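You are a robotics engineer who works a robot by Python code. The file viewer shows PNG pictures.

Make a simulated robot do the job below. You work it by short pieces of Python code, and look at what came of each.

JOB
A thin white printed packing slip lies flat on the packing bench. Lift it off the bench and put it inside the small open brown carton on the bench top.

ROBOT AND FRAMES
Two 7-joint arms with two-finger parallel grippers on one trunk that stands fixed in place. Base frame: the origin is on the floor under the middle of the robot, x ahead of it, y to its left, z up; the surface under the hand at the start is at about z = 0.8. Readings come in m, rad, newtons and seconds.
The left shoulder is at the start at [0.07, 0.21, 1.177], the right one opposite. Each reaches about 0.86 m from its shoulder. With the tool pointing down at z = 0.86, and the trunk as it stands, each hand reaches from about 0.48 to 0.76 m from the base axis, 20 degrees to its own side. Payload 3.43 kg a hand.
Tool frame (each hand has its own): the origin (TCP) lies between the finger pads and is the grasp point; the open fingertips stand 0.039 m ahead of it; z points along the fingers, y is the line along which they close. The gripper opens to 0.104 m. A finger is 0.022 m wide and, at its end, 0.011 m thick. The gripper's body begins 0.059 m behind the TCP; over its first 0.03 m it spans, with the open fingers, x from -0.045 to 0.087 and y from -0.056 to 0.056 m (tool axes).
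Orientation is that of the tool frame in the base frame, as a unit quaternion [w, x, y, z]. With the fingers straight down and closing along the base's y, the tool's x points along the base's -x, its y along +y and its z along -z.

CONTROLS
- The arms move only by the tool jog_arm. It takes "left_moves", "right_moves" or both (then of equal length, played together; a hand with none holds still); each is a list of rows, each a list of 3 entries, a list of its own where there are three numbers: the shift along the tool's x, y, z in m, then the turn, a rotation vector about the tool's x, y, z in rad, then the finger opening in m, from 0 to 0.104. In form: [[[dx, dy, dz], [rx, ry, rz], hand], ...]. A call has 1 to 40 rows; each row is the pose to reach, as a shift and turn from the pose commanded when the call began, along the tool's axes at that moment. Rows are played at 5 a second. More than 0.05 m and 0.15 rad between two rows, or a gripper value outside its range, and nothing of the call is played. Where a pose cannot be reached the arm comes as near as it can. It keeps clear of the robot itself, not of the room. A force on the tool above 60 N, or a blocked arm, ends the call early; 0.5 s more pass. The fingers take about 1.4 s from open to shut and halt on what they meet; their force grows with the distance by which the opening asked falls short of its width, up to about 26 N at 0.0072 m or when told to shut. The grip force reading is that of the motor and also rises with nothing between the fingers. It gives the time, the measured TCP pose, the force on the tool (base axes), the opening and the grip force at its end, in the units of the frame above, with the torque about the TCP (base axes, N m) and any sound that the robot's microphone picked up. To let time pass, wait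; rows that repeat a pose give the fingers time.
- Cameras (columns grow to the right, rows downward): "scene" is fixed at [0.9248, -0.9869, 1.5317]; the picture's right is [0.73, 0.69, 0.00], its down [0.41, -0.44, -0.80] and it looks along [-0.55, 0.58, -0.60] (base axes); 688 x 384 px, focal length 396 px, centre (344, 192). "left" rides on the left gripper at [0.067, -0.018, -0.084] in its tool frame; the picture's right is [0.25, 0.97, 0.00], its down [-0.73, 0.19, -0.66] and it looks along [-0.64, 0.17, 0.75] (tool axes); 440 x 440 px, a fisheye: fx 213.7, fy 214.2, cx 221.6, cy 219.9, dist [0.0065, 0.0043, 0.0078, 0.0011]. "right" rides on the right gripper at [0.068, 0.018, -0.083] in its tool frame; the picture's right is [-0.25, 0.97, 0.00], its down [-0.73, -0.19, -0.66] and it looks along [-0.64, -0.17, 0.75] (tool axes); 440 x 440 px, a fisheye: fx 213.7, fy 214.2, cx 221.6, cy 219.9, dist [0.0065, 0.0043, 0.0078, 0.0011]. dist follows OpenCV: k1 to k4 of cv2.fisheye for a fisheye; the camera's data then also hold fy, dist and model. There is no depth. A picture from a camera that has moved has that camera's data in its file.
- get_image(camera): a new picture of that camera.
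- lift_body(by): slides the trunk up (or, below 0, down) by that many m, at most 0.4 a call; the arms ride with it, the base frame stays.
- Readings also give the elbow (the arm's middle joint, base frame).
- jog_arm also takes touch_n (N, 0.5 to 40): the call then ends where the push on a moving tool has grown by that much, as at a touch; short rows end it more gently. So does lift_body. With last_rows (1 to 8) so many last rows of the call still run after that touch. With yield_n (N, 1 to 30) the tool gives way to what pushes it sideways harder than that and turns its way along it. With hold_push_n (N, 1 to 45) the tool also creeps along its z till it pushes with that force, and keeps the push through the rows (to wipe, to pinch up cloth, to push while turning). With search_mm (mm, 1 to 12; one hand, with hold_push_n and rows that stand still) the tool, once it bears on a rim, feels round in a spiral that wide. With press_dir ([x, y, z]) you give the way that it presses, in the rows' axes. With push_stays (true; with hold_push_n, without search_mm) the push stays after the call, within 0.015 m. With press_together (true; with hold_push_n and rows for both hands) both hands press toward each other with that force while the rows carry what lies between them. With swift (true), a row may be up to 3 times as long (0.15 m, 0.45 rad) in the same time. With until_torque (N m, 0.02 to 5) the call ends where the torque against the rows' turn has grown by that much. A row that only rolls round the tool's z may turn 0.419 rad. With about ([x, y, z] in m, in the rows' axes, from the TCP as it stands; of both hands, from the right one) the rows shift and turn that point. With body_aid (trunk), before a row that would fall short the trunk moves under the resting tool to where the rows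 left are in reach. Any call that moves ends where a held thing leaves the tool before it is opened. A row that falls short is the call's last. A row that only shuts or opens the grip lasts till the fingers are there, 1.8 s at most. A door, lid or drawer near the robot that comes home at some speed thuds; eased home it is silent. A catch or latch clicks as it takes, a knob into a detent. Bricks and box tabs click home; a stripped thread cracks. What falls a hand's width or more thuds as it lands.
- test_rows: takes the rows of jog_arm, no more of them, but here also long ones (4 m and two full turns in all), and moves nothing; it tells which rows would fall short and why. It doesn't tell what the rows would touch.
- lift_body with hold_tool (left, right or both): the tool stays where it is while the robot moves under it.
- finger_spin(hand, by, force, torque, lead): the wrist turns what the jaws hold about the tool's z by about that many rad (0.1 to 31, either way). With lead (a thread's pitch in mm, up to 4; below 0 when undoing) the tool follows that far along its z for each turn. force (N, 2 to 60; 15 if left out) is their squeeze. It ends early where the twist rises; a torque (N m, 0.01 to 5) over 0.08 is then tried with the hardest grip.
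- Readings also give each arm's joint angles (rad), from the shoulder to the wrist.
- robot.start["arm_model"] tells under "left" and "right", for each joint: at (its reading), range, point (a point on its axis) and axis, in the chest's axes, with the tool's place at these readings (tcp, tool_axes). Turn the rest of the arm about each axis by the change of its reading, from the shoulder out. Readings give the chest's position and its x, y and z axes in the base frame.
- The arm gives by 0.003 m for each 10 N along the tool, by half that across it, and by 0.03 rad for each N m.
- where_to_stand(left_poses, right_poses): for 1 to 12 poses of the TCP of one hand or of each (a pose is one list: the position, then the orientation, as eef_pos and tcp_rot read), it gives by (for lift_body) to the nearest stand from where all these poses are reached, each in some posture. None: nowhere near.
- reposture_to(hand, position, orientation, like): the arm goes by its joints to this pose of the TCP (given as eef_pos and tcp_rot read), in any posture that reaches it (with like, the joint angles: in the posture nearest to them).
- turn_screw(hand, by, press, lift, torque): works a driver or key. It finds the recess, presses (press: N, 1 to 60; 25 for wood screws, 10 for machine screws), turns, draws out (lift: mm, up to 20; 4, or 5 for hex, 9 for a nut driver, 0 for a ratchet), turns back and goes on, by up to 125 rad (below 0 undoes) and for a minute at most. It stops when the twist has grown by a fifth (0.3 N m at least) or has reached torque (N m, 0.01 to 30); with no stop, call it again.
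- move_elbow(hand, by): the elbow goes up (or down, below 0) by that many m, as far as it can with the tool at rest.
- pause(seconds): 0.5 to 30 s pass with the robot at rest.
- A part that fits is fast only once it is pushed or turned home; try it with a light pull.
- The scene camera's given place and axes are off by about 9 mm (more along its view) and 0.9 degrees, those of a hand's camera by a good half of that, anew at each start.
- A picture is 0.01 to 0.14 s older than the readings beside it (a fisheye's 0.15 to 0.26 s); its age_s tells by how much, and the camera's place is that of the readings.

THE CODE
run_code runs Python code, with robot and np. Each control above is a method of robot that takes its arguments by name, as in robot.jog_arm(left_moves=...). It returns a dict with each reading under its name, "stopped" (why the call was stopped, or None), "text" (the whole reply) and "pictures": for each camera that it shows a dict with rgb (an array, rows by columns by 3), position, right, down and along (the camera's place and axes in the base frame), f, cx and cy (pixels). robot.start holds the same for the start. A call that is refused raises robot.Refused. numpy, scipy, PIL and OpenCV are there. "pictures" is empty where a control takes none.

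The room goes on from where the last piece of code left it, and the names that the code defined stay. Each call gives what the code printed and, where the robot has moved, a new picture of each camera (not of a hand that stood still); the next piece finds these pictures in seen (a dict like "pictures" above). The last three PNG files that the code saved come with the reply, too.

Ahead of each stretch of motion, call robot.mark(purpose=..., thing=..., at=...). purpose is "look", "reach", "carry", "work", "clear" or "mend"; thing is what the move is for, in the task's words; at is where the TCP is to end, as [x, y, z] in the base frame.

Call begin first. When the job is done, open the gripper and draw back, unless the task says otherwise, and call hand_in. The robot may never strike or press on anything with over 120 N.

Request:
begin()

```text
The code runs in /workdir/runs/start0.
time: 0.0
left_eef_pos: [0.4415, -0.0599, 1.2522]
left_tcp_rot: [-0.001, 0.0, 1.0, 0.001]
left_force: [-0.9, -0.3, -0.4]
left_moment: [0.03, 0.04, 0.0]
left_grip_width: 0.1041
left_grasp_force: 0.0
left_joint angles: [2.752, -0.18, -2.293, 1.384, -0.717, 1.3, -2.991]
left_elbow: [0.2156, 0.1269, 1.4904]
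right_eef_pos: [0.4001, -0.4841, 1.164]
right_tcp_rot: [-0.001, 0.0, 1.0, 0.001]
right_force: [0.0, 0.0, -0.2]
right_moment: [-0.01, 0.03, -0.01]
right_grip_width: 0.1039
right_grasp_force: 0.1
right_joint angles: [-0.225, 2.372, 0.215, 1.618, -1.421, 0.768, 1.862]
right_elbow: [0.1552, -0.4529, 1.4219]
trunk travel left (down, up): [-0.672, 0.268]
chest position: [0.0022, -0.0027, 1.1767]
chest axes: [[1.0, 0.0002, -0.0029], [-0.0002, 1.0, 0.0023], [0.0029, -0.0023, 1.0]]
at 0 s; pictures: scene, right, left
```

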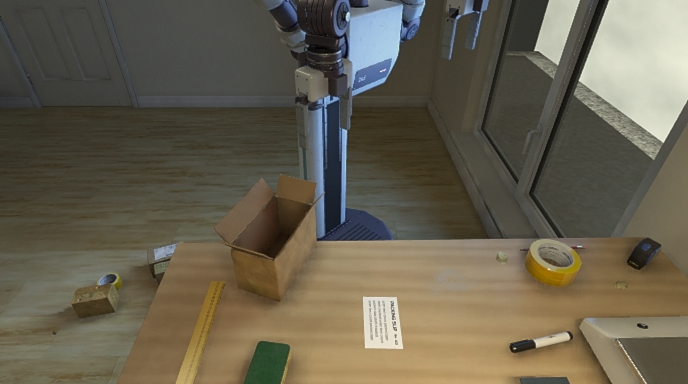

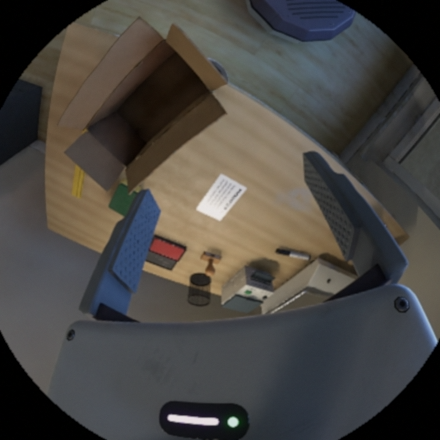

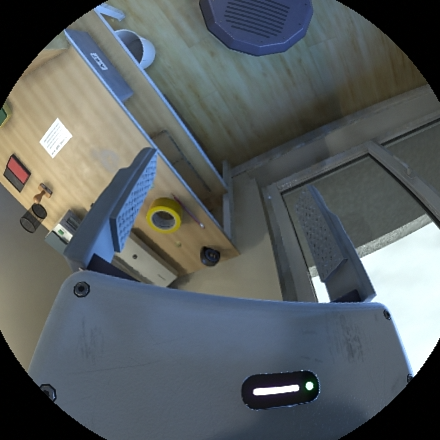

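```python
from PIL import Image
import cv2
S=robot.start
print(S.keys())
for k,p in S['pictures'].items():
    print(k,{a:b for a,b in p.items() if a!='rgb'})
    Image.fromarray(p['rgb']).resize((p['rgb'].shape[1]*3,p['rgb'].shape[0]*3),Image.BICUBIC).save(k+'.png')
print(S['arm_model'])
```

```text
dict_keys(['stopped', 'text', 'time', 'left_eef_pos', 'left_tcp_rot', 'left_force', 'left_moment', 'left_grip_width', 'left_grasp_force', 'left_joint angles', 'left_elbow', 'right_eef_pos', 'right_tcp_rot', 'right_force', 'right_moment', 'right_grip_width', 'right_grasp_force', 'right_joint angles', 'right_elbow', 'trunk travel left (down, up)', 'chest position', 'chest axes', 'pictures', 'arm_model'])
scene {'position': array([ 0.9248, -0.9869,  1.5317]), 'right': array([0.7266, 0.6871, 0.    ]), 'down': array([ 0.413 , -0.4367, -0.7992]), 'along': array([-0.5491,  0.5807, -0.601 ]), 'f': 396.4, 'cx': 344.0, 'cy': 192.0, 'age_s': 0.089}
right {'position': array([ 0.3319, -0.4692,  1.2469]), 'right': array([2.532e-01, 9.674e-01, 1.000e-04]), 'down': array([ 0.7302, -0.1911,  0.656 ]), 'along': array([ 0.6347, -0.166 , -0.7547]), 'f': 213.7, 'cx': 221.6, 'cy': 219.9, 'fy': 214.2, 'dist': array([0.0065, 0.0043, 0.0078, 0.0011]), 'model': 'fisheye', 'age_s': 0.214}
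left {'position': array([ 0.374 , -0.0791,  1.3359]), 'right': array([-0.2526,  0.9675,  0.0018]), 'down': array([0.7293, 0.1892, 0.6574]), 'along': array([ 0.6358,  0.1674, -0.7534]), 'f': 213.7, 'cx': 221.6, 'cy': 219.9, 'fy': 214.2, 'dist': array([0.0065, 0.0043, 0.0078, 0.0011]), 'model': 'fisheye', 'age_s': 0.182}
{'left': {'at': [2.75308, -0.17977, -2.29319, 1.38457, -0.71785, 1.30079, -2.99202], 'range': [[-1.15192, 2.96706], [-0.40143, 2.56563], [-2.56563, 2.56563], [0.03491, 2.51327], [-1.46608, 1.46608], [-2.00713, 2.00713], [-3.00197, 3.00197]], 'point': [[0.0665, 0.1415, 0.0001], [0.0665, 0.2122, 0.0], [0.106, 0.1934, 0.0971], [0.215, 0.1271, 0.3126], [0.3614, -0.0434, 0.2981], [0.4337, -0.0543, 0.2783], [0.4339, -0.0545, 0.2233]], 'axis': [[0.0, -1.0, 0.0023], [-0.9266, 0.0009, 0.3761], [-0.3701, 0.1767, -0.912], [0.7396, 0.6501, -0.1742], [-0.2596, 0.0368, -0.965], [0.1486, 0.9889, -0.0023], [-0.0044, 0.003, 1.0]], 'slides': [False, False, False, False, False, False, False], 'tcp': [0.4346, -0.0549, 0.0788], 'tool_axes': [[-1.0, -0.0004, -0.0044], [-0.0004, 1.0, -0.003], [0.0044, -0.003, -1.0]]}, 'right': {'at': [-0.22427, 2.3719, 0.2138, 1.61757, -1.4207, 0.76812, 1.86227], 'range': [[-1.15192, 2.96706], [-0.40143, 2.56563], [-2.56563, 2.56563], [0.03491, 2.51327], [-1.46608, 1.46608], [-2.00713, 2.00713], [-3.00197, 3.00197]], 'point': [[0.0665, -0.1361, 0.0008], [0.0665, -0.2068, 0.0009], [0.0833, -0.2808, 0.0757], [0.1524, -0.4488, 0.2481], [0.3767, -0.4284, 0.2462], [0.3921, -0.479, 0.192], [0.3923, -0.4792, 0.137]], 'axis': [[0.0, -1.0, 0.0023], [-0.9756, 0.0005, 0.2196], [0.1577, -0.6943, 0.7022], [-0.0578, 0.7034, 0.7084], [0.2036, -0.6864, 0.6981], [0.9577, 0.2877, 0.0036], [0.0048, -0.0035, -1.0]], 'slides': [False, False, False, False, False, False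, False], 'tcp': [0.393, -0.4797, -0.0075], 'tool_axes': [[-1.0, -0.0003, -0.0048], [-0.0003, 1.0, -0.0035], [0.0048, -0.0035, -1.0]]}}
at 0 s; pictures: right.png, left.png
```

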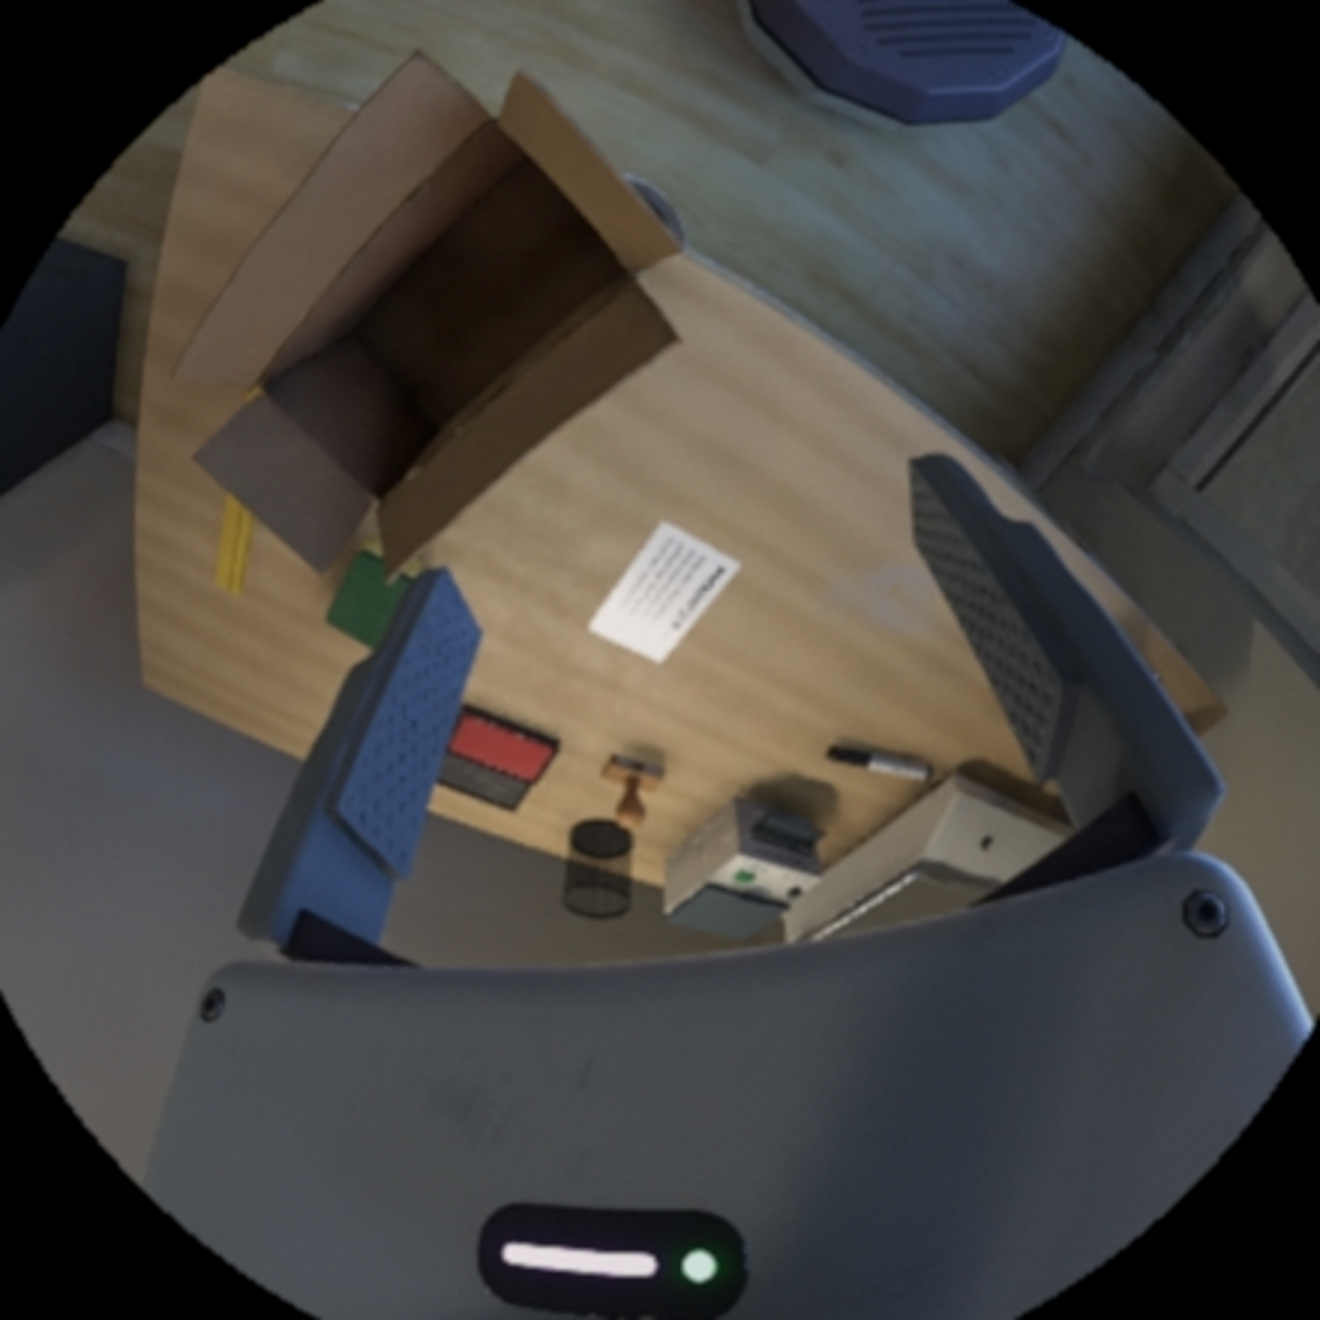

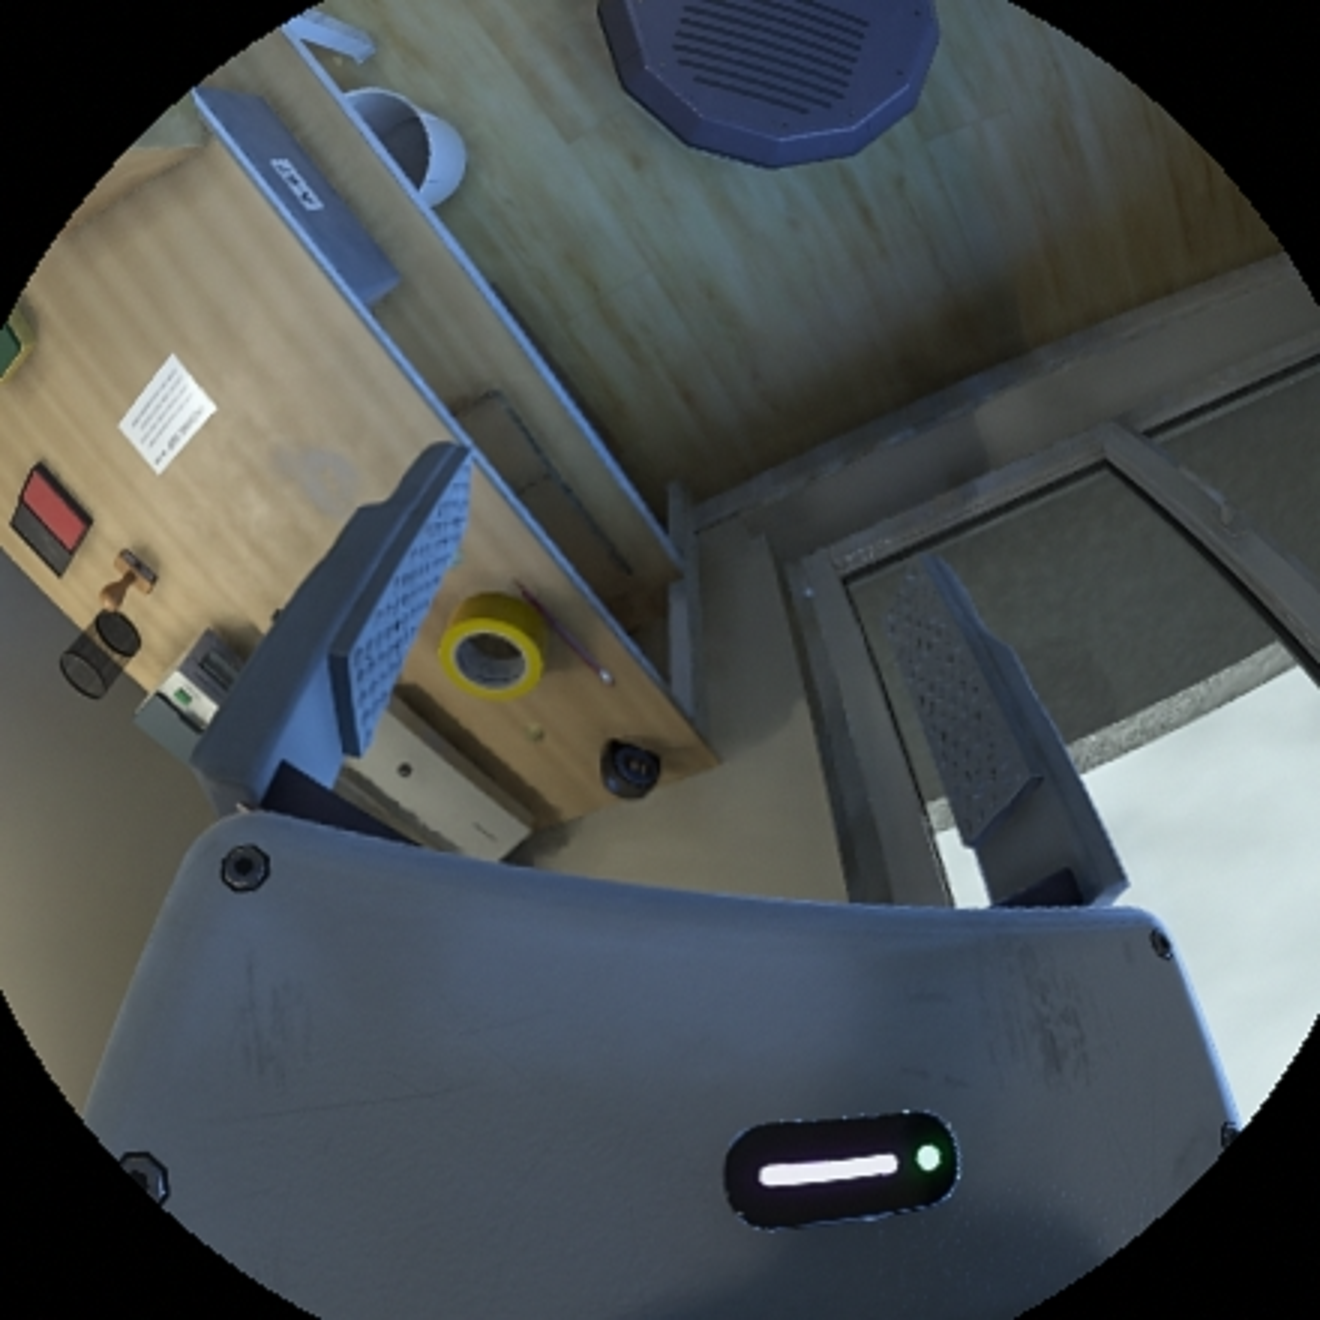

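View /workdir/runs/start0/scene.png

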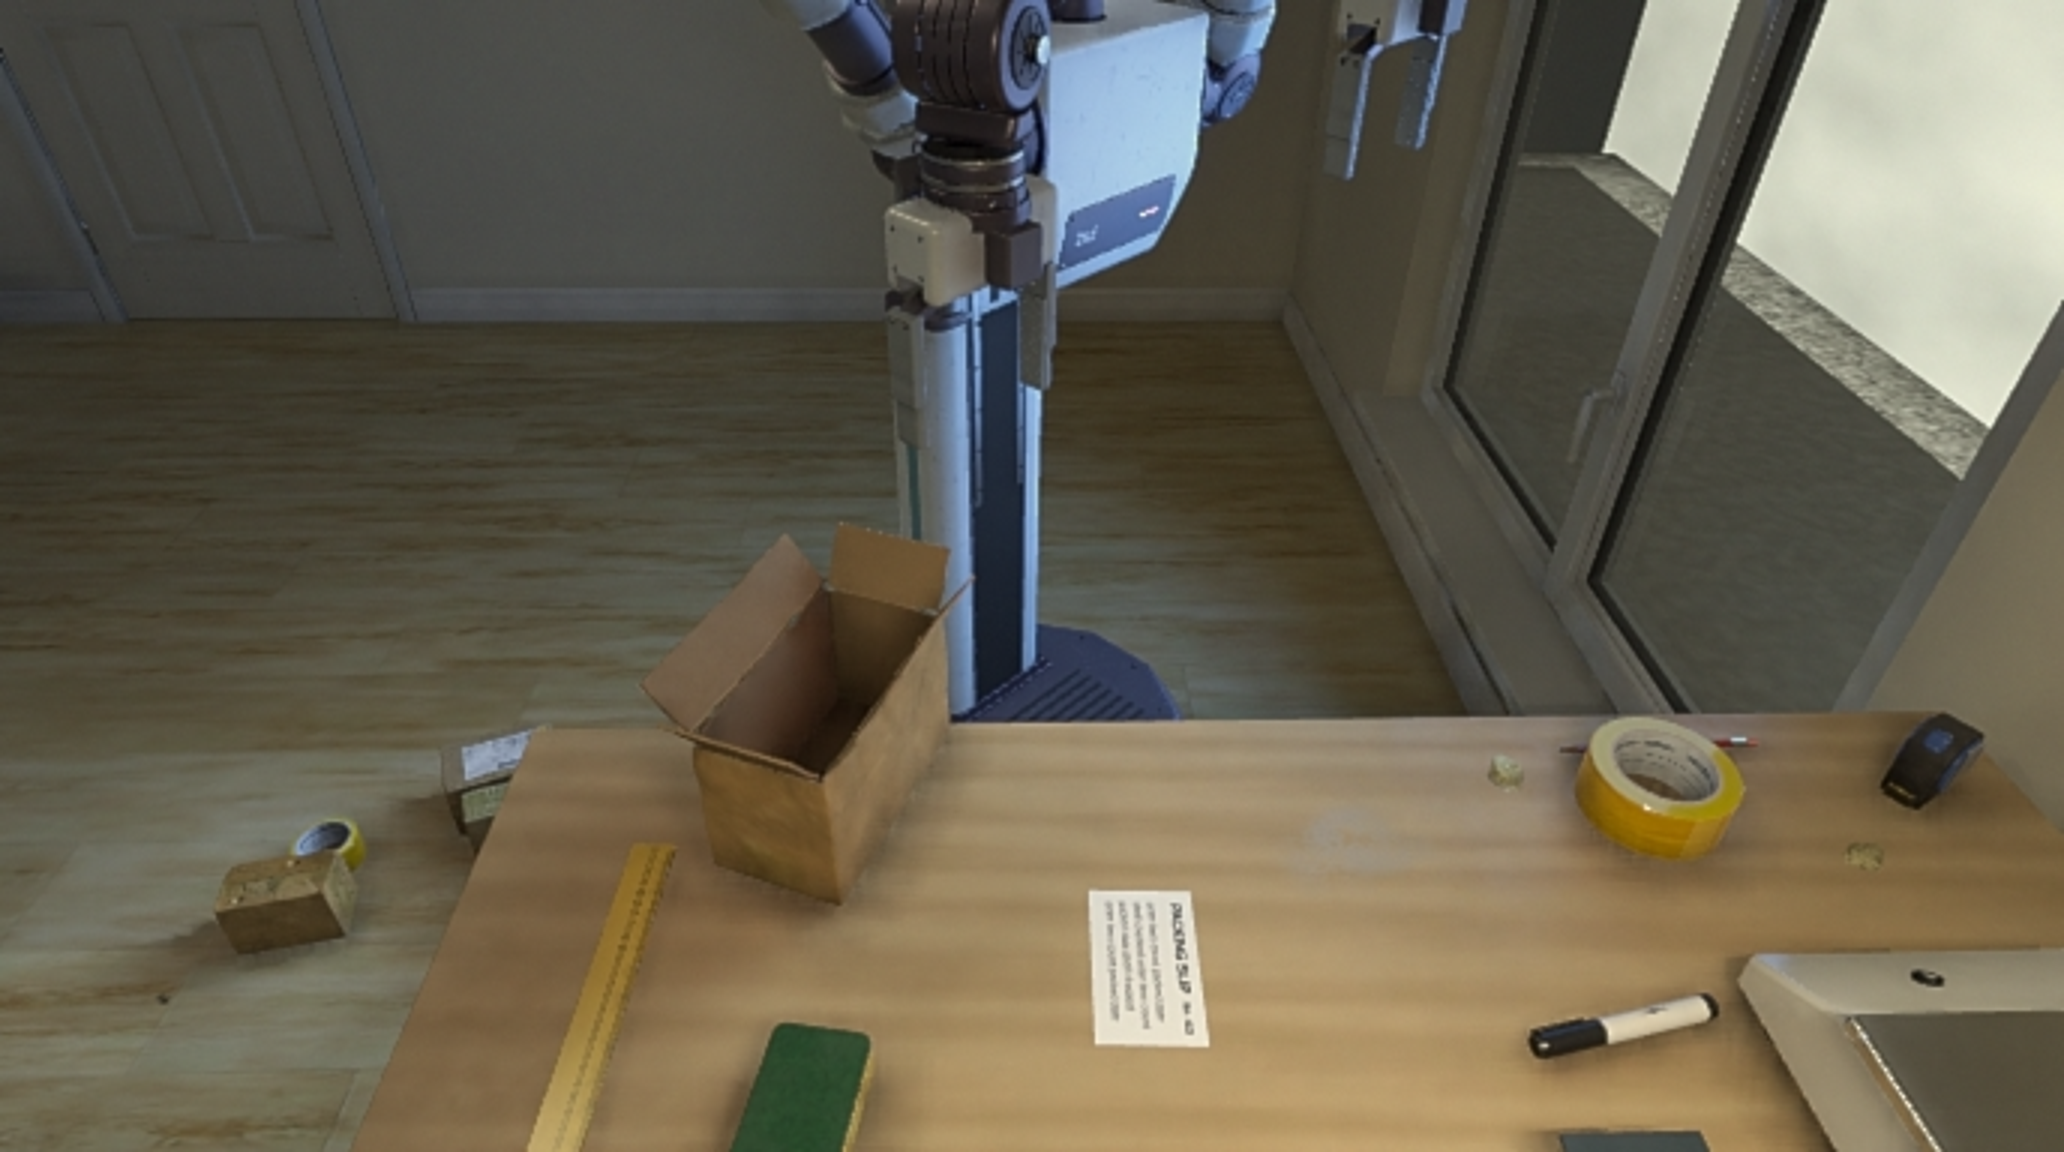

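```python
from scipy.spatial.transform import Rotation as Rot
np.set_printoptions(precision=4,suppress=True)
def ray(p,u,v):
    if p.get('model')=='fisheye':
        K=np.array([[p['f'],0,p['cx']],[0,p['fy'],p['cy']],[0,0,1]])
        a=np.array([(u-p['cx'])/p['f'],(v-p['cy'])/p['fy']]); td=np.linalg.norm(a); k=p['dist']; t=td
        for i in range(20):
            t-= (t*(1+k[0]*t**2+k[1]*t**4+k[2]*t**6+k[3]*t**8)-td)/(1+3*k[0]*t**2+5*k[1]*t**4+7*k[2]*t**6+9*k[3]*t**8)
        c=np.r_[np.sin(t)*a/max(td,1e-9),np.cos(t)]
    else:
        c=np.array([(u-p['cx'])/p['f'],(v-p['cy'])/p['f'],1])
    d=c[0]*np.array(p['right'])+c[1]*np.array(p['down'])+c[2]*np.array(p['along'])
    return np.array(p['position']),d/np.linalg.norm(d)
def proj(p,X):
    d=np.array(X)-p['position']; c=np.array([d@p['right'],d@p['down'],d@p['along']])
    if p.get('model')=='fisheye':
        r=np.hypot(c[0],c[1]); t=np.arctan2(r,c[2]); k=p['dist']; td=t*(1+k[0]*t**2+k[1]*t**4+k[2]*t**6+k[3]*t**8)
        return np.array([p['cx']+p['f']*td*c[0]/r,p['cy']+p['fy']*td*c[1]/r])
    return np.array([p['cx']+p['f']*c[0]/c[2],p['cy']+p['f']*c[1]/c[2]])
def onz(p,u,v,z):
    o,d=ray(p,u,v); return o+d*(z-o[2])/d[2]
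def tri(rs):
    A=np.zeros((3,3));b=np.zeros(3)
    for o,d in rs:
        M=np.eye(3)-np.outer(d,d);A+=M;b+=M@o
    X=np.linalg.solve(A,b)
    return X,[round(float(np.linalg.norm(np.cross(X-o,d))),4) for o,d in rs]
P=S['pictures']
def f3(u,v): return ((u+.5)/3-.5,(v+.5)/3-.5)
sl={'scene':[(1089,890),(1190,891),(1209,1047),(1096,1044)],'right':[(665,521),(742,564),(659,663),(588,628)],'left':[(172,353),(217,408),(159,475),(119,428)]}
for i in range(4):
    print(tri([ray(P[k],*f3(*sl[k][i])) for k in sl]),[onz(P[k],*f3(*sl[k][i]),0.8) for k in sl])
print('edge')
for uv in [(540,729),(1000,722),(1400,717),(1900,711)]: print(onz(P['scene'],*f3(*uv),0.8))
for uv in [(690,255),(850,355),(1000,470)]: print(onz(P['right'],*f3(*uv),0.8))
for uv in [(220,145),(350,300),(600,618),(718,764)]: print(onz(P['left'],*f3(*uv),0.8))
print('carton')
ct={'scene':[(828,586),(940,614),(822,778),(693,736),(840,522),(948,548),(972,578),(786,534),(642,686)],'right':[(498,120),(636,274),(378,499),(263,388),(520,70),(683,250),(680,341),(418,51),(173,377)]}
for i in range(9):
    print(tri([ray(P[k],*f3(*ct[k][i])) for k in ct]))
for uv in [(838,903),(715,864),(948,724)]: print(onz(P['scene'],*f3(*uv),0.8))
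def crop(p,box,s,name):
    im=Image.fromarray(p['rgb']).crop(box); im.resize((im.width*s,im.height*s),Image.BICUBIC).save(name)
crop(P['scene'],(340,280,430,365),12,'a.png')
crop(P['left'],(20,0,180,170),7,'b.png')
```

```text
(array([ 0.5638, -0.5316,  0.7968]), [0.008, 0.0043, 0.0057]) [array([ 0.5585, -0.5377,  0.8   ]), array([ 0.567 , -0.5313,  0.8   ]), array([ 0.5646, -0.5226,  0.8   ])]
(array([ 0.6192, -0.479 ,  0.7959]), [0.0074, 0.0043, 0.006]) [array([ 0.6147, -0.4858,  0.8   ]), array([ 0.6216, -0.4799,  0.8   ]), array([ 0.619 , -0.4695,  0.8   ])]
(array([ 0.7072, -0.5736,  0.7955]), [0.0071, 0.0044, 0.0062]) [array([ 0.7027, -0.5801,  0.8   ]), array([ 0.7089, -0.5743,  0.8   ]), array([ 0.7057, -0.5624,  0.8   ])]
(array([ 0.6521, -0.6245,  0.796 ]), [0.0084, 0.0033, 0.0076]) [array([ 0.6461, -0.6305,  0.8   ]), array([ 0.653 , -0.6247,  0.8   ]), array([ 0.6534, -0.6127,  0.8   ])]
edge
[ 0.0949 -0.7371  0.8   ]
[ 0.3812 -0.4543  0.8   ]
[ 0.634  -0.2065  0.8   ]
[0.9536 0.1063 0.8   ]
[ 0.3733 -0.4637  0.8   ]
[ 0.4652 -0.3699  0.8   ]
[ 0.5786 -0.2535  0.8   ]
[ 0.3679 -0.4645  0.8   ]
[ 0.5009 -0.3224  0.8   ]
[ 0.786  -0.0422  0.8   ]
[0.9821 0.1512 0.8   ]
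carton
(array([ 0.2693, -0.5332,  0.9346]), [0.0048, 0.0048])
(array([ 0.3611, -0.4943,  0.9345]), [0.0035, 0.0035])
(array([ 0.4331, -0.6709,  0.9322]), [0.0042, 0.0042])
(array([ 0.342 , -0.7087,  0.9347]), [0.0082, 0.0082])
(array([ 0.2627, -0.5096,  0.9838]), [0.0043, 0.0043])
(array([ 0.3508, -0.4716,  0.9831]), [0.0045, 0.0045])
(array([ 0.3883, -0.482 ,  0.9786]), [0.0044, 0.0044])
(array([ 0.2366, -0.5454,  0.9767]), [0.0046, 0.0046])
(array([ 0.3124, -0.7256,  0.9751]), [0.0055, 0.0055])
[ 0.4296 -0.6761  0.8   ]
[ 0.3315 -0.7182  0.8   ]
[ 0.3497 -0.4875  0.8   ]
at 0 s; pictures: a.png, b.png
```

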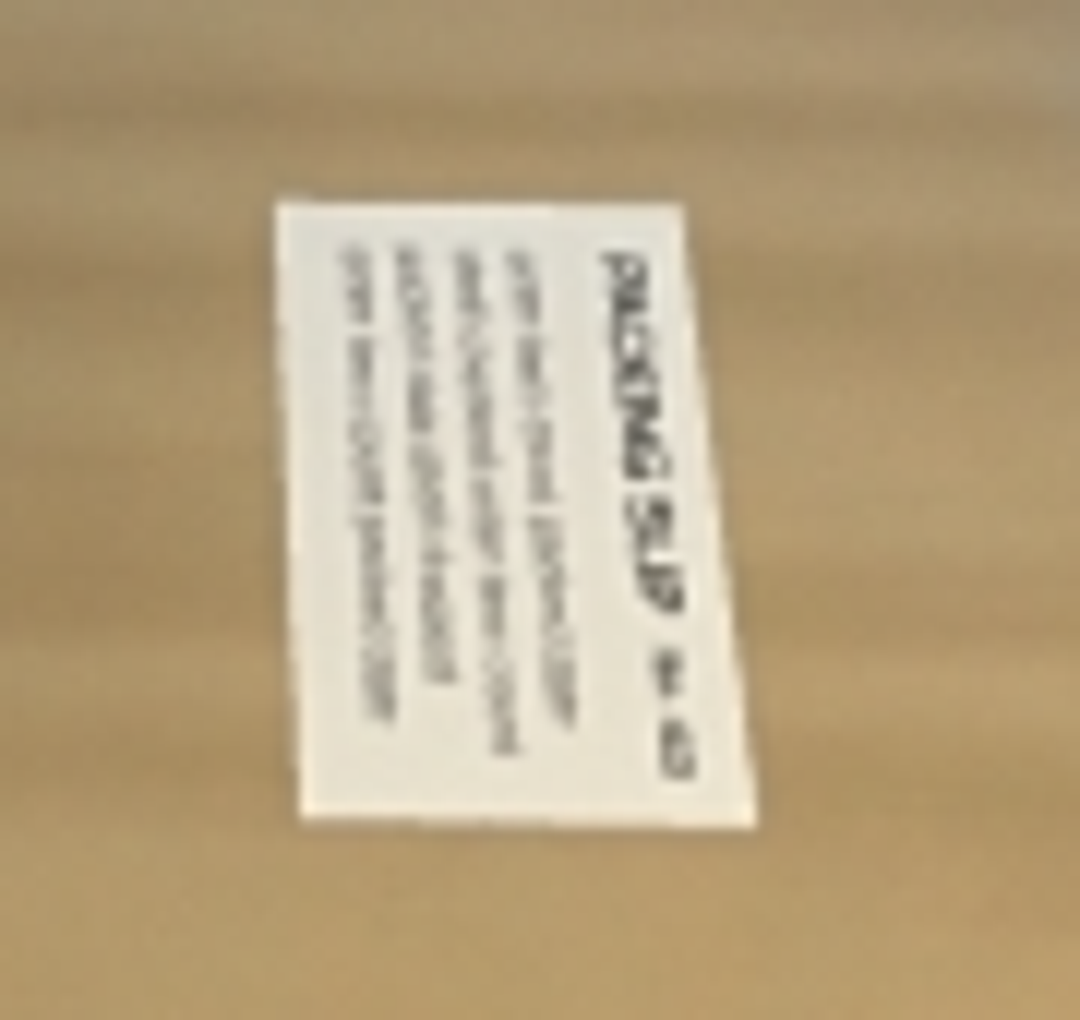

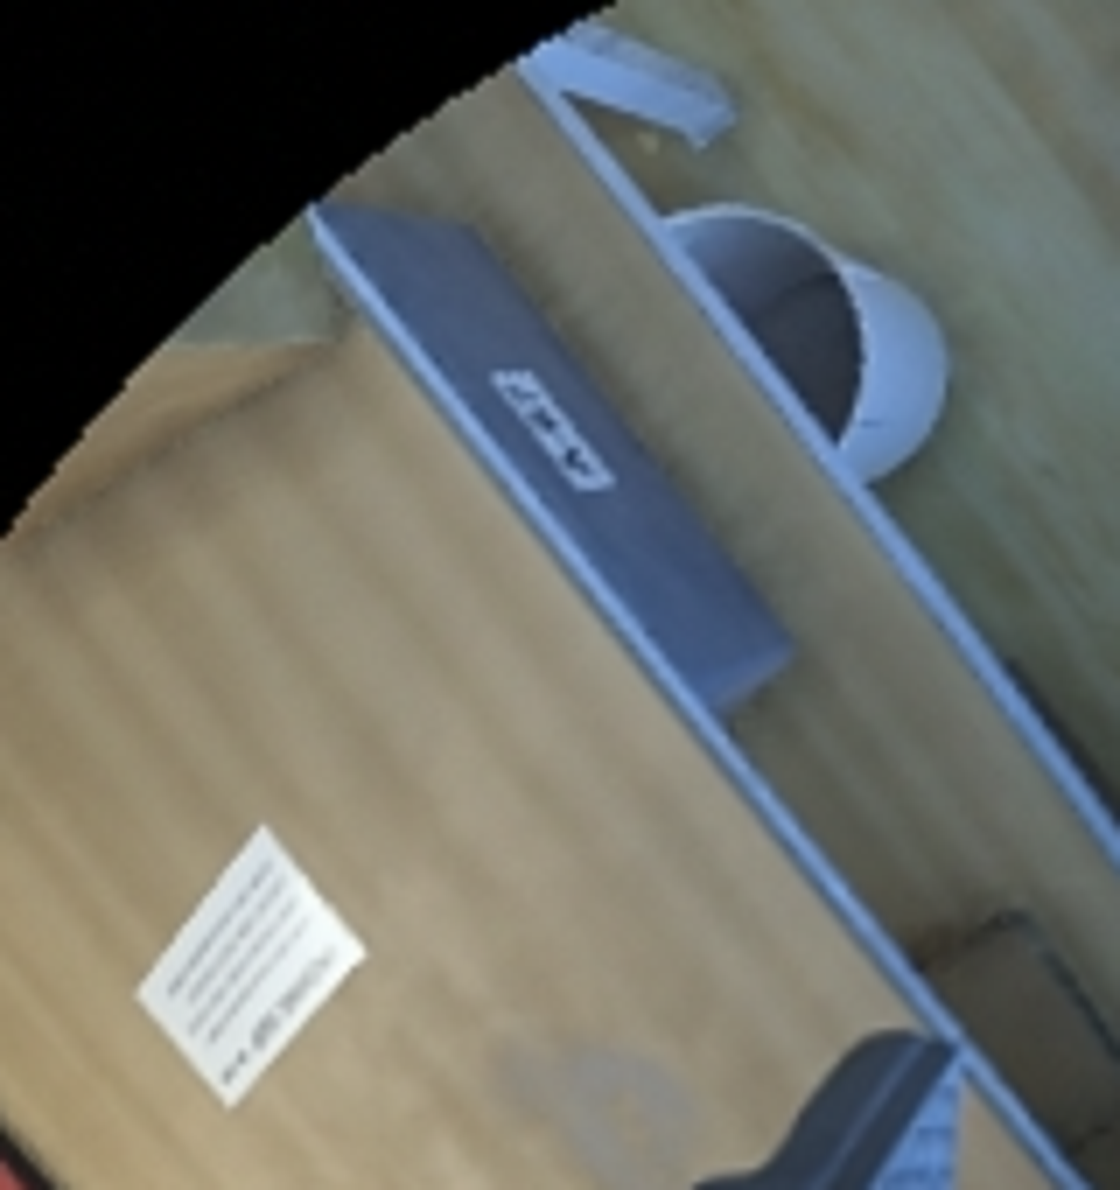

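```python
Z=np.array([0,0,1.])
e=np.array([0.712,0.702,0]);e/=np.linalg.norm(e); n=np.array([e[1],-e[0],0])
def B(a,b,z): return a*e+b*n+z*Z
def toB(X): return np.array([X@e,X@n,X[2]])
def q2R(q): return Rot.from_quat([q[1],q[2],q[3],q[0]]).as_matrix()
def R2q(R):
    q=Rot.from_matrix(R).as_quat(); return [float(q[3]),float(q[0]),float(q[1]),float(q[2])]
def ori(h,pitch):
    # heading h (horizontal), pitch below the horizontal in degrees
    a=np.radians(pitch); z=h*np.cos(a)-Z*np.sin(a); x=-np.cross(Z,h); return np.c_[x,np.cross(z,x),z]
def row(p0,R0,p,R,g): return [(R0.T@(p-p0)).tolist(),Rot.from_matrix(R0.T@R).as_rotvec().tolist(),float(g)]
def pose(r): return np.array(r['right_eef_pos']),q2R(r['right_tcp_rot'])
p0,R0=pose(S)
cc=np.array([0.351,-0.602,0]); c=np.array([0.38,-0.925,0]);c/=np.linalg.norm(c)
print(toB(np.array([0.6355,-0.552,.8])),toB(np.array([0.4652,-0.3699,.8])),toB(np.array([0.388,-0.482,.98])))
W=[(B(0.065,0.85,0.90),ori(n,90)),(B(0.065,0.855,0.836),ori(n,90)),(B(0.11,0.63,0.836),ori(n,90)),(B(0.11,0.62,0.87),ori(n,85)),(B(0.11,0.52,0.85),ori(n,40)),(B(0.11,0.50,0.80),ori(n,0)),(B(0.11,0.54,0.80),ori(n,0)),(B(0.11,0.54,0.95),ori(n,0)),(B(0.05,0.56,1.12),ori(n,40)),(cc+1.13*Z-0.08*c,ori(c,70)),(cc+0.95*Z-0.01*c,ori(c,75))]
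r=robot.test_rows(right_moves=[row(p0,R0,p,R,0.04) for p,R in W]);print(r['text'])
print(robot.where_to_stand(right_poses=[p.tolist()+R2q(R) for p,R in W])['text'])
```

```text
[0.065  0.8393 0.8   ] [0.0716 0.59   0.8   ] [-0.0621  0.6156  0.98  ]
right hand would fall short: row 1, 2, 3, 5, 6, 7, 8, 9 (row 1: joint 1, 2 at its end (1 is at the shoulder); short by 0.086 m and 0.192 rad; another posture of the arm reaches the last pose; with body_aid the robot looks for a place from which the rows are in reach)
by: None
at 0 s; pictures: scene
```

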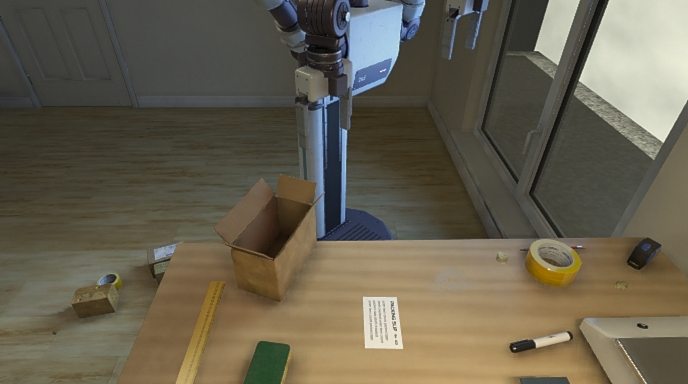

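```python
from scipy.optimize import least_squares
AM=S['arm_model']
def mk(side):
    M=AM[side]; return dict(at=np.array(M['at']),rg=np.array(M['range']),pt=np.array(M['point']),ax=np.array([np.array(a)/np.linalg.norm(a) for a in M['axis']]),tcp=np.array(M['tcp']),T=np.array(M['tool_axes']))
MR=mk('right');ML=mk('left')
CP=np.array(S['chest position']);CA=np.array(S['chest axes']).T
def rod(a,t):
    K=np.array([[0,-a[2],a[1]],[a[2],0,-a[0]],[-a[1],a[0],0]]);return np.eye(3)+np.sin(t)*K+(1-np.cos(t))*K@K
def fk(q,dz=0,M=MR,pts=False,tr=True):
    R=np.eye(3);t=np.zeros(3);PP=[];AA=[]
    for i in range(7):
        PP.append(CP+dz*Z+CA@(R@M['pt'][i]+t));AA.append(CA@R@M['ax'][i])
        Ri=rod(M['ax'][i],q[i]-M['at'][i]);ti=M['pt'][i]-Ri@M['pt'][i]
        t=R@ti+t;R=R@Ri
    p=CP+dz*Z+CA@(R@M['tcp']+t);RR=CA@R@(M['T'].T if tr else M['T'])
    return (p,RR,np.array(PP),np.array(AA)) if pts else (p,RR)
q0=np.array(S['right_joint angles'])
print(fk(q0,pts=True)[:3],R0)
def ik(p,R,qi,dz=0,M=MR,it=80,center=0.0):
    q=qi.copy();lo,hi=M['rg'].T
    for k in range(it):
        pp,RR,PP,AA=fk(q,dz,M,True)
        er=np.r_[p-pp,0.3*Rot.from_matrix(R@RR.T).as_rotvec()]
        if np.linalg.norm(er)<2e-4 and (center==0 or k>25): break
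        J=np.r_[np.cross(AA,pp-PP).T,0.3*AA.T]
        Ji=J.T@np.linalg.inv(J@J.T+1e-4*np.eye(6))
        dq=Ji@er
        if center and k<=25:
            g=np.exp(-(q-lo)/0.2)-np.exp(-(hi-q)/0.2)
            dq+=center*(g-np.linalg.pinv(J)@J@g)
        dq*=min(1,0.3/max(np.abs(dq).max(),1e-9))
        q=np.clip(q+dq,lo,hi)
    return q,np.linalg.norm(er)
def marg(q,M=MR): return np.minimum(q-M['rg'][:,0],M['rg'][:,1]-q).min()
rng=np.random.default_rng(0)
def sols(p,R,dz,N=25,M=MR):
    out=[]
    for k in range(N):
        q,er=ik(p,R,rng.uniform(*M['rg'].T),dz,M)
        if er<1e-3:
            for j in range(3): q,er=ik(p,R,q,dz,M,center=0.3)
            if er<1e-3 and not any(np.abs(q-o).max()<0.4 for o in out): out.append(q)
    return out
import time;t=time.time()
for dz in [0,-0.12]:
  for i in [1,2,5,6,9,10]:
    print(dz,i,robot.where_to_stand(right_poses=[W[i][0].tolist()+R2q(W[i][1])])['text'])
    for q in sols(*W[i],dz,15): print('    ',q.round(2),round(marg(q),2),fk(q,dz,pts=True)[2][3].round(2))
print(time.time()-t)
```

```text
(array([ 0.3954, -0.482 ,  1.1669]), array([[-1.    , -0.0017,  0.0015],
       [-0.0017,  1.    , -0.0013],
       [-0.0015, -0.0013, -1.    ]]), array([[ 0.0687, -0.1388,  1.177 ],
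       [ 0.0687, -0.2095,  1.1769],
       [ 0.0858, -0.2836,  1.2515],
       [ 0.1556, -0.452 ,  1.4233],
       [ 0.3799, -0.4313,  1.4208],
       [ 0.3951, -0.4817,  1.3664],
       [ 0.3952, -0.4818,  1.3114]])) [[-1.     0.    -0.002]
 [-0.     1.     0.002]
 [ 0.002  0.002 -1.   ]]
0 1 by: None
0 2 by: 0.0
     [ 1.72  0.82 -2.14  1.48 -1.13  0.14  1.45] 0.34 [ 0.33 -0.45  1.2 ]
     [ 1.77 -0.09  2.23  1.52  0.94  0.23  2.49] 0.31 [ 0.42 -0.2   1.23]
0 5 by: 0.0
     [-0.21 -0.12 -0.34  1.79  1.09  0.14 -1.71] 0.28 [ 0.02 -0.16  0.83]
0 6 by: 0.0
     [-0.14 -0.08 -0.28  1.74  1.05  0.07 -1.68] 0.32 [ 0.05 -0.17  0.82]
0 9 by: 0.0
     [ 2.41 -0.07  1.64  2.13  0.86  0.38  2.  ] 0.33 [ 0.31 -0.21  1.44]
     [ 0.16  2.38 -0.17  2.12 -1.19  0.34  1.71] 0.19 [ 0.06 -0.46  1.43]
0 10 by: 0.0
     [-0.19  2.08 -0.33  1.89 -0.91  0.06  1.57] 0.48 [ 0.13 -0.52  1.33]
     [2.1  0.29 1.94 1.9  0.78 0.09 2.09] 0.61 [ 0.36 -0.34  1.33]
-0.12 1 by: None
-0.12 2 by: 0.0
     [ 2.07  0.8  -2.27  1.57 -1.24  0.34  1.5 ] 0.23 [ 0.31 -0.45  1.17]
     [-0.94  2.44  0.56  1.62 -0.98  0.44  1.6 ] 0.13 [ 0.31 -0.43  1.2 ]
-0.12 5 by: 0.0
     [-0.16 -0.15 -0.41  2.21  1.14 -0.04 -2.16] 0.25 [ 0.04 -0.14  0.71]
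-0.12 6 by: 0.0
     [-0.09 -0.11 -0.32  2.16  1.1  -0.13 -2.11] 0.29 [ 0.07 -0.16  0.7 ]
-0.12 9 by: 0.0
     [ 2.57 -0.12  1.53  1.86  0.99  0.73  2.16] 0.28 [ 0.26 -0.2   1.36]
     [ 0.16  2.56 -0.06  1.82 -1.35  0.63  1.44] 0.01 [ 0.05 -0.41  1.35]
-0.12 10 by: 0.0
     [-0.01  2.26 -0.29  1.84 -1.06  0.32  1.51] 0.3 [ 0.1  -0.49  1.28]
     [2.34 0.19 1.79 1.87 0.8  0.39 2.08] 0.59 [ 0.32 -0.3   1.29]
4.7206690311431885
at 0 s; pictures: scene
```

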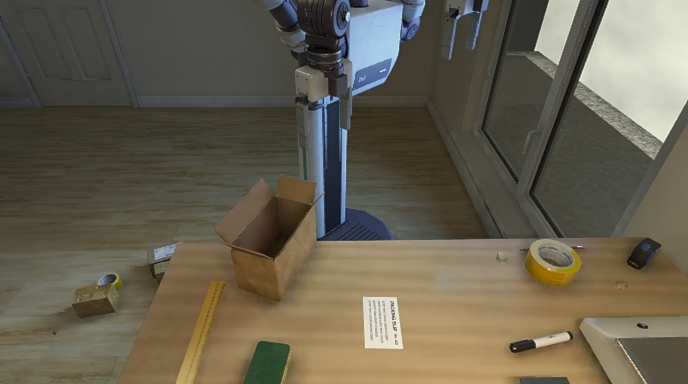

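```python
def rz(d): return rod(Z,np.radians(d))
def O(yaw,pitch,roll): return ori(rz(yaw)@n,pitch)@rz(roll)
def show(tag,p,R,dz,N=25):
    print(tag,'dz',dz)
    for q in sols(p,R,dz,N): print('    ',q.round(2),round(marg(q),2),fk(q,dz,pts=True)[2][3].round(2))
print(O(0,60,90))
for dz in [0,-0.15,-0.3]:
    for roll in [0,90,180]:
        show(f'slide0 roll {roll}',B(0.065,0.82,0.836),O(0,60,roll),dz)
    for roll in [0,180]:
      for yaw in [0,25]:
        show(f'pinch roll {roll} yaw {yaw}',B(0.11,0.53,0.80),O(yaw,0,roll),dz)
```

```text
[[-0.608   0.7121  0.351 ]
 [ 0.6167  0.7021 -0.356 ]
 [-0.5    -0.     -0.866 ]]
slide0 roll 0 dz 0
     [ 1.61  0.09  2.15  1.16  0.6  -0.02  2.57] 0.42 [ 0.42 -0.27  1.17]
     [ 1.48  0.89 -1.84  1.06 -0.95 -0.32  0.95] 0.51 [ 0.31 -0.47  1.15]
     [ 0.74  0.3   0.24  1.11  0.8  -1.35 -1.97] 0.66 [ 0.32 -0.32  0.95]
     [ 0.88  0.78 -0.42  0.99 -1.12 -1.01  0.26] 0.35 [ 0.29 -0.45  1.03]
     [ 1.29  0.91 -1.42  1.02 -1.05 -0.5   0.77] 0.41 [ 0.3  -0.47  1.12]
slide0 roll 90 dz 0
     [ 1.38  0.9  -1.6   1.03 -1.02 -0.42  2.42] 0.45 [ 0.31 -0.47  1.13]
     [ 1.24  0.02  1.32  1.03  1.04 -0.46 -1.54] 0.42 [ 0.41 -0.25  1.07]
     [ 0.82  0.74 -0.27  1.   -1.09 -1.1   1.72] 0.38 [ 0.28 -0.44  1.02]
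     [ 0.66  0.37  0.2   1.19  0.41 -1.42  0.03] 0.58 [ 0.29 -0.34  0.93]
     [ 0.76  0.28  0.26  1.09  0.86 -1.32 -0.48] 0.61 [ 0.32 -0.31  0.95]
     [ 0.69  0.59  0.11  1.1  -0.81 -1.34  1.24] 0.66 [ 0.28 -0.41  0.97]
     [ 1.51  0.05  1.91  1.12  0.76 -0.12 -1.96] 0.45 [ 0.42 -0.25  1.14]
slide0 roll 180 dz 0
     [ 0.72  0.31  0.22  1.13  0.72 -1.37  1.26] 0.64 [ 0.31 -0.33  0.94]
     [ 1.46  0.89 -1.79  1.05 -0.97 -0.34 -2.21] 0.5 [ 0.31 -0.47  1.14]
     [ 0.62  0.46  0.22  1.2  -0.23 -1.44  2.2 ] 0.57 [ 0.28 -0.37  0.94]
     [ 1.51  0.05  1.91  1.12  0.75 -0.11 -0.39] 0.45 [ 0.42 -0.25  1.15]
pinch roll 0 yaw 0 dz 0
     [-0.16 -0.09 -0.29  1.76  1.06  0.09 -1.68] 0.31 [ 0.04 -0.17  0.82]
pinch roll 0 yaw 25 dz 0
     [-0.32  0.25 -0.34  1.9   0.75 -0.04 -1.45] 0.61 [-0.01 -0.29  0.84]
pinch roll 180 yaw 0 dz 0
     [-0.16 -0.09 -0.29  1.76  1.06  0.09  1.46] 0.31 [ 0.04 -0.17  0.82]
pinch roll 180 yaw 25 dz 0
     [-0.32  0.25 -0.35  1.9   0.76 -0.04  1.69] 0.61 [-0.01 -0.29  0.84]
slide0 roll 0 dz -0.15
     [-1.    2.41  0.47  1.26 -0.86  0.09  1.31] 0.15 [ 0.31 -0.44  1.15]
     [1.92 0.06 2.07 1.29 0.72 0.16 2.43] 0.46 [ 0.41 -0.26  1.13]
     [ 1.93  0.88 -2.1   1.17 -1.17 -0.15  1.06] 0.29 [ 0.3  -0.47  1.1 ]
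     [ 0.85  0.52 -0.01  1.33  0.52 -1.79 -1.58] 0.21 [ 0.32 -0.39  0.85]
     [ 0.84  0.48  0.2   1.36 -0.06 -1.79 -1.18] 0.22 [ 0.32 -0.38  0.84]
slide0 roll 90 dz -0.15
     [ 1.89  0.9  -2.01  1.15 -1.21 -0.19  2.6 ] 0.26 [ 0.3  -0.47  1.09]
     [ 0.87  0.45  0.34  1.33 -0.49 -1.79  0.7 ] 0.22 [ 0.33 -0.37  0.84]
     [ 0.84  0.5   0.1   1.35  0.23 -1.79  0.19] 0.22 [ 0.32 -0.38  0.84]
     [ 1.85  0.03  1.92  1.26  0.85  0.09 -2.18] 0.43 [ 0.41 -0.25  1.11]
slide0 roll 180 dz -0.15
     [-1.    2.41  0.46  1.26 -0.85  0.09 -1.83] 0.15 [ 0.31 -0.44  1.15]
     [ 0.84  0.51  0.07  1.35  0.32 -1.79  1.7 ] 0.22 [ 0.32 -0.38  0.84]
     [ 1.88  0.04  1.99  1.28  0.8   0.12 -0.65] 0.44 [ 0.41 -0.25  1.12]
     [ 1.93  0.88 -2.1   1.17 -1.17 -0.15 -2.08] 0.3 [ 0.3  -0.47  1.1 ]
     [ 0.84  0.46  0.26  1.35 -0.24 -1.79  2.09] 0.22 [ 0.32 -0.38  0.84]
pinch roll 0 yaw 0 dz -0.15
     [-0.06 -0.15 -0.35  2.26  1.13 -0.15 -2.25] 0.25 [ 0.08 -0.15  0.68]
pinch roll 0 yaw 25 dz -0.15
     [-0.26  0.19 -0.26  2.4   0.75 -0.48 -1.83] 0.11 [ 0.01 -0.27  0.68]
pinch roll 180 yaw 0 dz -0.15
     [-0.06 -0.15 -0.35  2.26  1.13 -0.15  0.89] 0.25 [ 0.08 -0.15  0.68]
pinch roll 180 yaw 25 dz -0.15
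     [-0.26  0.2  -0.27  2.4   0.77 -0.48  1.31] 0.11 [ 0.01 -0.27  0.68]
slide0 roll 0 dz -0.3
     [2.2  0.09 2.07 1.18 0.78 0.49 2.4 ] 0.49 [ 0.36 -0.27  1.07]
     [-0.8   2.49  0.53  1.06 -1.13  0.3   1.1 ] 0.07 [ 0.3  -0.41  1.06]
     [ 1.18  0.54  0.06  1.27 -0.03 -2.   -1.25] 0.01 [ 0.36 -0.39  0.79]
     [ 2.24  0.72 -2.29  0.97 -1.33  0.11  0.95] 0.14 [ 0.3  -0.43  1.04]
slide0 roll 90 dz -0.3
     [ 2.23  0.73 -2.27  0.96 -1.34  0.1   2.51] 0.13 [ 0.3  -0.43  1.03]
     [ 2.15  0.07  1.96  1.15  0.9   0.44 -2.23] 0.47 [ 0.37 -0.26  1.06]
slide0 roll 180 dz -0.3
     [ 2.17  0.08  2.    1.16  0.85  0.46 -0.69] 0.48 [ 0.37 -0.26  1.07]
     [ 2.24  0.72 -2.29  0.97 -1.33  0.12 -2.19] 0.14 [ 0.3  -0.43  1.04]
pinch roll 0 yaw 0 dz -0.3
pinch roll 0 yaw 25 dz -0.3
pinch roll 180 yaw 0 dz -0.3
pinch roll 180 yaw 25 dz -0.3
at 0 s; pictures: none, as the robot has not moved
```

```python
rim=np.array([[0.2693,-0.5332,0.9346],[0.3611,-0.4943,0.9345],[0.4331,-0.6709,0.9322],[0.342,-0.7087,0.9347]])
fl=[([0.2627,-0.5096,0.984],[0.3508,-0.4716,0.984]),([0.3883,-0.482,0.979],[0.461,-0.659,0.979]),([0.2366,-0.5454,0.977],[0.3124,-0.7256,0.976]),([0.447,-0.703,0.978],[0.356,-0.741,0.978])]
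CPts=[]
for a,b in fl+[(rim[i],rim[(i+1)%4]) for i in range(4)]+[(rim[i],rim[i]-0.135*Z) for i in range(4)]:
    CPts+=list(np.linspace(a,b,15))
CPts=np.array(CPts)
def chain(q,dz,M=MR):
    p,R,PP,AA=fk(q,dz,M,True); K=list(PP[1:])+[p+0.039*R[:,2]]
    return np.vstack([np.linspace(K[i],K[i+1],10) for i in range(len(K)-1)])
qL=np.array(S['left_joint angles'])
from scipy.spatial.distance import cdist
def clr(q,dz): 
    C=chain(q,dz); return cdist(C,CPts).min(),cdist(C,chain(qL,dz,ML)).min()
for dz in [0,0.06]:
 for pitch in [45,55]:
  for roll,q7 in [(0,-1.9),(90,-0.3),(180,1.26)]:
    p=B(0.065,0.80,0.89);R=O(0,pitch,roll)
    q,er=ik(p,R,np.array([0.72,0.31,0.22,1.13,0.72,-1.37,q7]),dz)
    T=[fk(q0+(q-q0)*s,dz)[0] for s in np.linspace(0,1,21)]
    u=(T[-1]-T[0]);u/=np.linalg.norm(u)
    dev=max(np.linalg.norm(np.cross(t-T[0],u)) for t in T)
    cl=np.array([clr(q0+(q-q0)*s,dz) for s in np.linspace(0,1,21)])
    print(dz,pitch,roll,q.round(2),round(er,4),fk(q,dz,pts=True)[2][3].round(2),'dev',round(dev,3),'clr',cl.min(0),cl[-1])
print(np.array(T)[::2])
crop(P['right'],(70,170,180,330),7,'a.png');crop(P['left'],(60,130,180,280),7,'b.png');crop(P['scene'],(270,0,510,170),6,'c.png')
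```

```text
0 45 0 [ 0.57  0.35  0.07  1.47  0.89 -1.34 -1.88] 0.0 [ 0.27 -0.33  0.91] dev 0.239 clr [0.0105 0.3778] [0.1308 0.3797]
0 45 90 [ 0.57  0.35  0.07  1.48  0.88 -1.34 -0.3 ] 0.0 [ 0.27 -0.33  0.91] dev 0.237 clr [0.0107 0.3778] [0.1296 0.3805]
0 45 180 [ 0.57  0.35  0.07  1.48  0.89 -1.34  1.27] 0.0 [ 0.27 -0.33  0.91] dev 0.238 clr [0.0106 0.3778] [0.13   0.3802]
0 55 0 [ 0.66  0.4   0.02  1.37  0.91 -1.54 -1.88] 0.0 [ 0.29 -0.35  0.94] dev 0.272 clr [0.0139 0.3778] [0.113  0.3786]
0 55 90 [ 0.66  0.41  0.02  1.37  0.89 -1.54 -0.3 ] 0.0 [ 0.29 -0.35  0.94] dev 0.271 clr [0.014  0.3778] [0.1124 0.3791]
0 55 180 [ 0.66  0.41  0.02  1.37  0.9  -1.54  1.27] 0.0 [ 0.29 -0.35  0.94] dev 0.271 clr [0.0139 0.3778] [0.1126 0.3789]
0.06 45 0 [ 0.53  0.21  0.26  1.39  0.73 -1.13 -1.88] 0.0 [ 0.27 -0.29  0.95] dev 0.241 clr [0.0365 0.3778] [0.1423 0.3801]
0.06 45 90 [ 0.52  0.22  0.26  1.39  0.72 -1.13 -0.29] 0.0 [ 0.27 -0.29  0.95] dev 0.24 clr [0.036  0.3778] [0.142  0.3811]
0.06 45 180 [ 0.52  0.21  0.26  1.39  0.72 -1.13  1.27] 0.0 [ 0.27 -0.29  0.95] dev 0.24 clr [0.0362 0.3778] [0.1421 0.3807]
0.06 55 0 [ 0.61  0.28  0.2   1.29  0.78 -1.33 -1.89] 0.0 [ 0.29 -0.31  0.98] dev 0.275 clr [0.0441 0.3745] [0.1337 0.3745]
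0.06 55 90 [ 0.61  0.28  0.2   1.29  0.77 -1.33 -0.31] 0.0001 [ 0.29 -0.31  0.97] dev 0.274 clr [0.044  0.3752] [0.1326 0.3752]
0.06 55 180 [ 0.61  0.28  0.2   1.29  0.78 -1.33  1.26] 0.0 [ 0.29 -0.31  0.98] dev 0.274 clr [0.044  0.3749] [0.133  0.3749]
[[ 0.3954 -0.482   1.2269]
 [ 0.4505 -0.5222  1.2111]
 [ 0.5056 -0.5586  1.2122]
 [ 0.5493 -0.5987  1.2255]
 [ 0.5741 -0.6457  1.2377]
 [ 0.5798 -0.695   1.2324]
 [ 0.5736 -0.7346  1.1976]
 [ 0.5665 -0.7485  1.1315]
 [ 0.5684 -0.7219  1.0446]
 [ 0.5834 -0.6466  0.9565]
 [ 0.6079 -0.524   0.89  ]]
at 0 s; pictures: a.png, b.png, c.png
```

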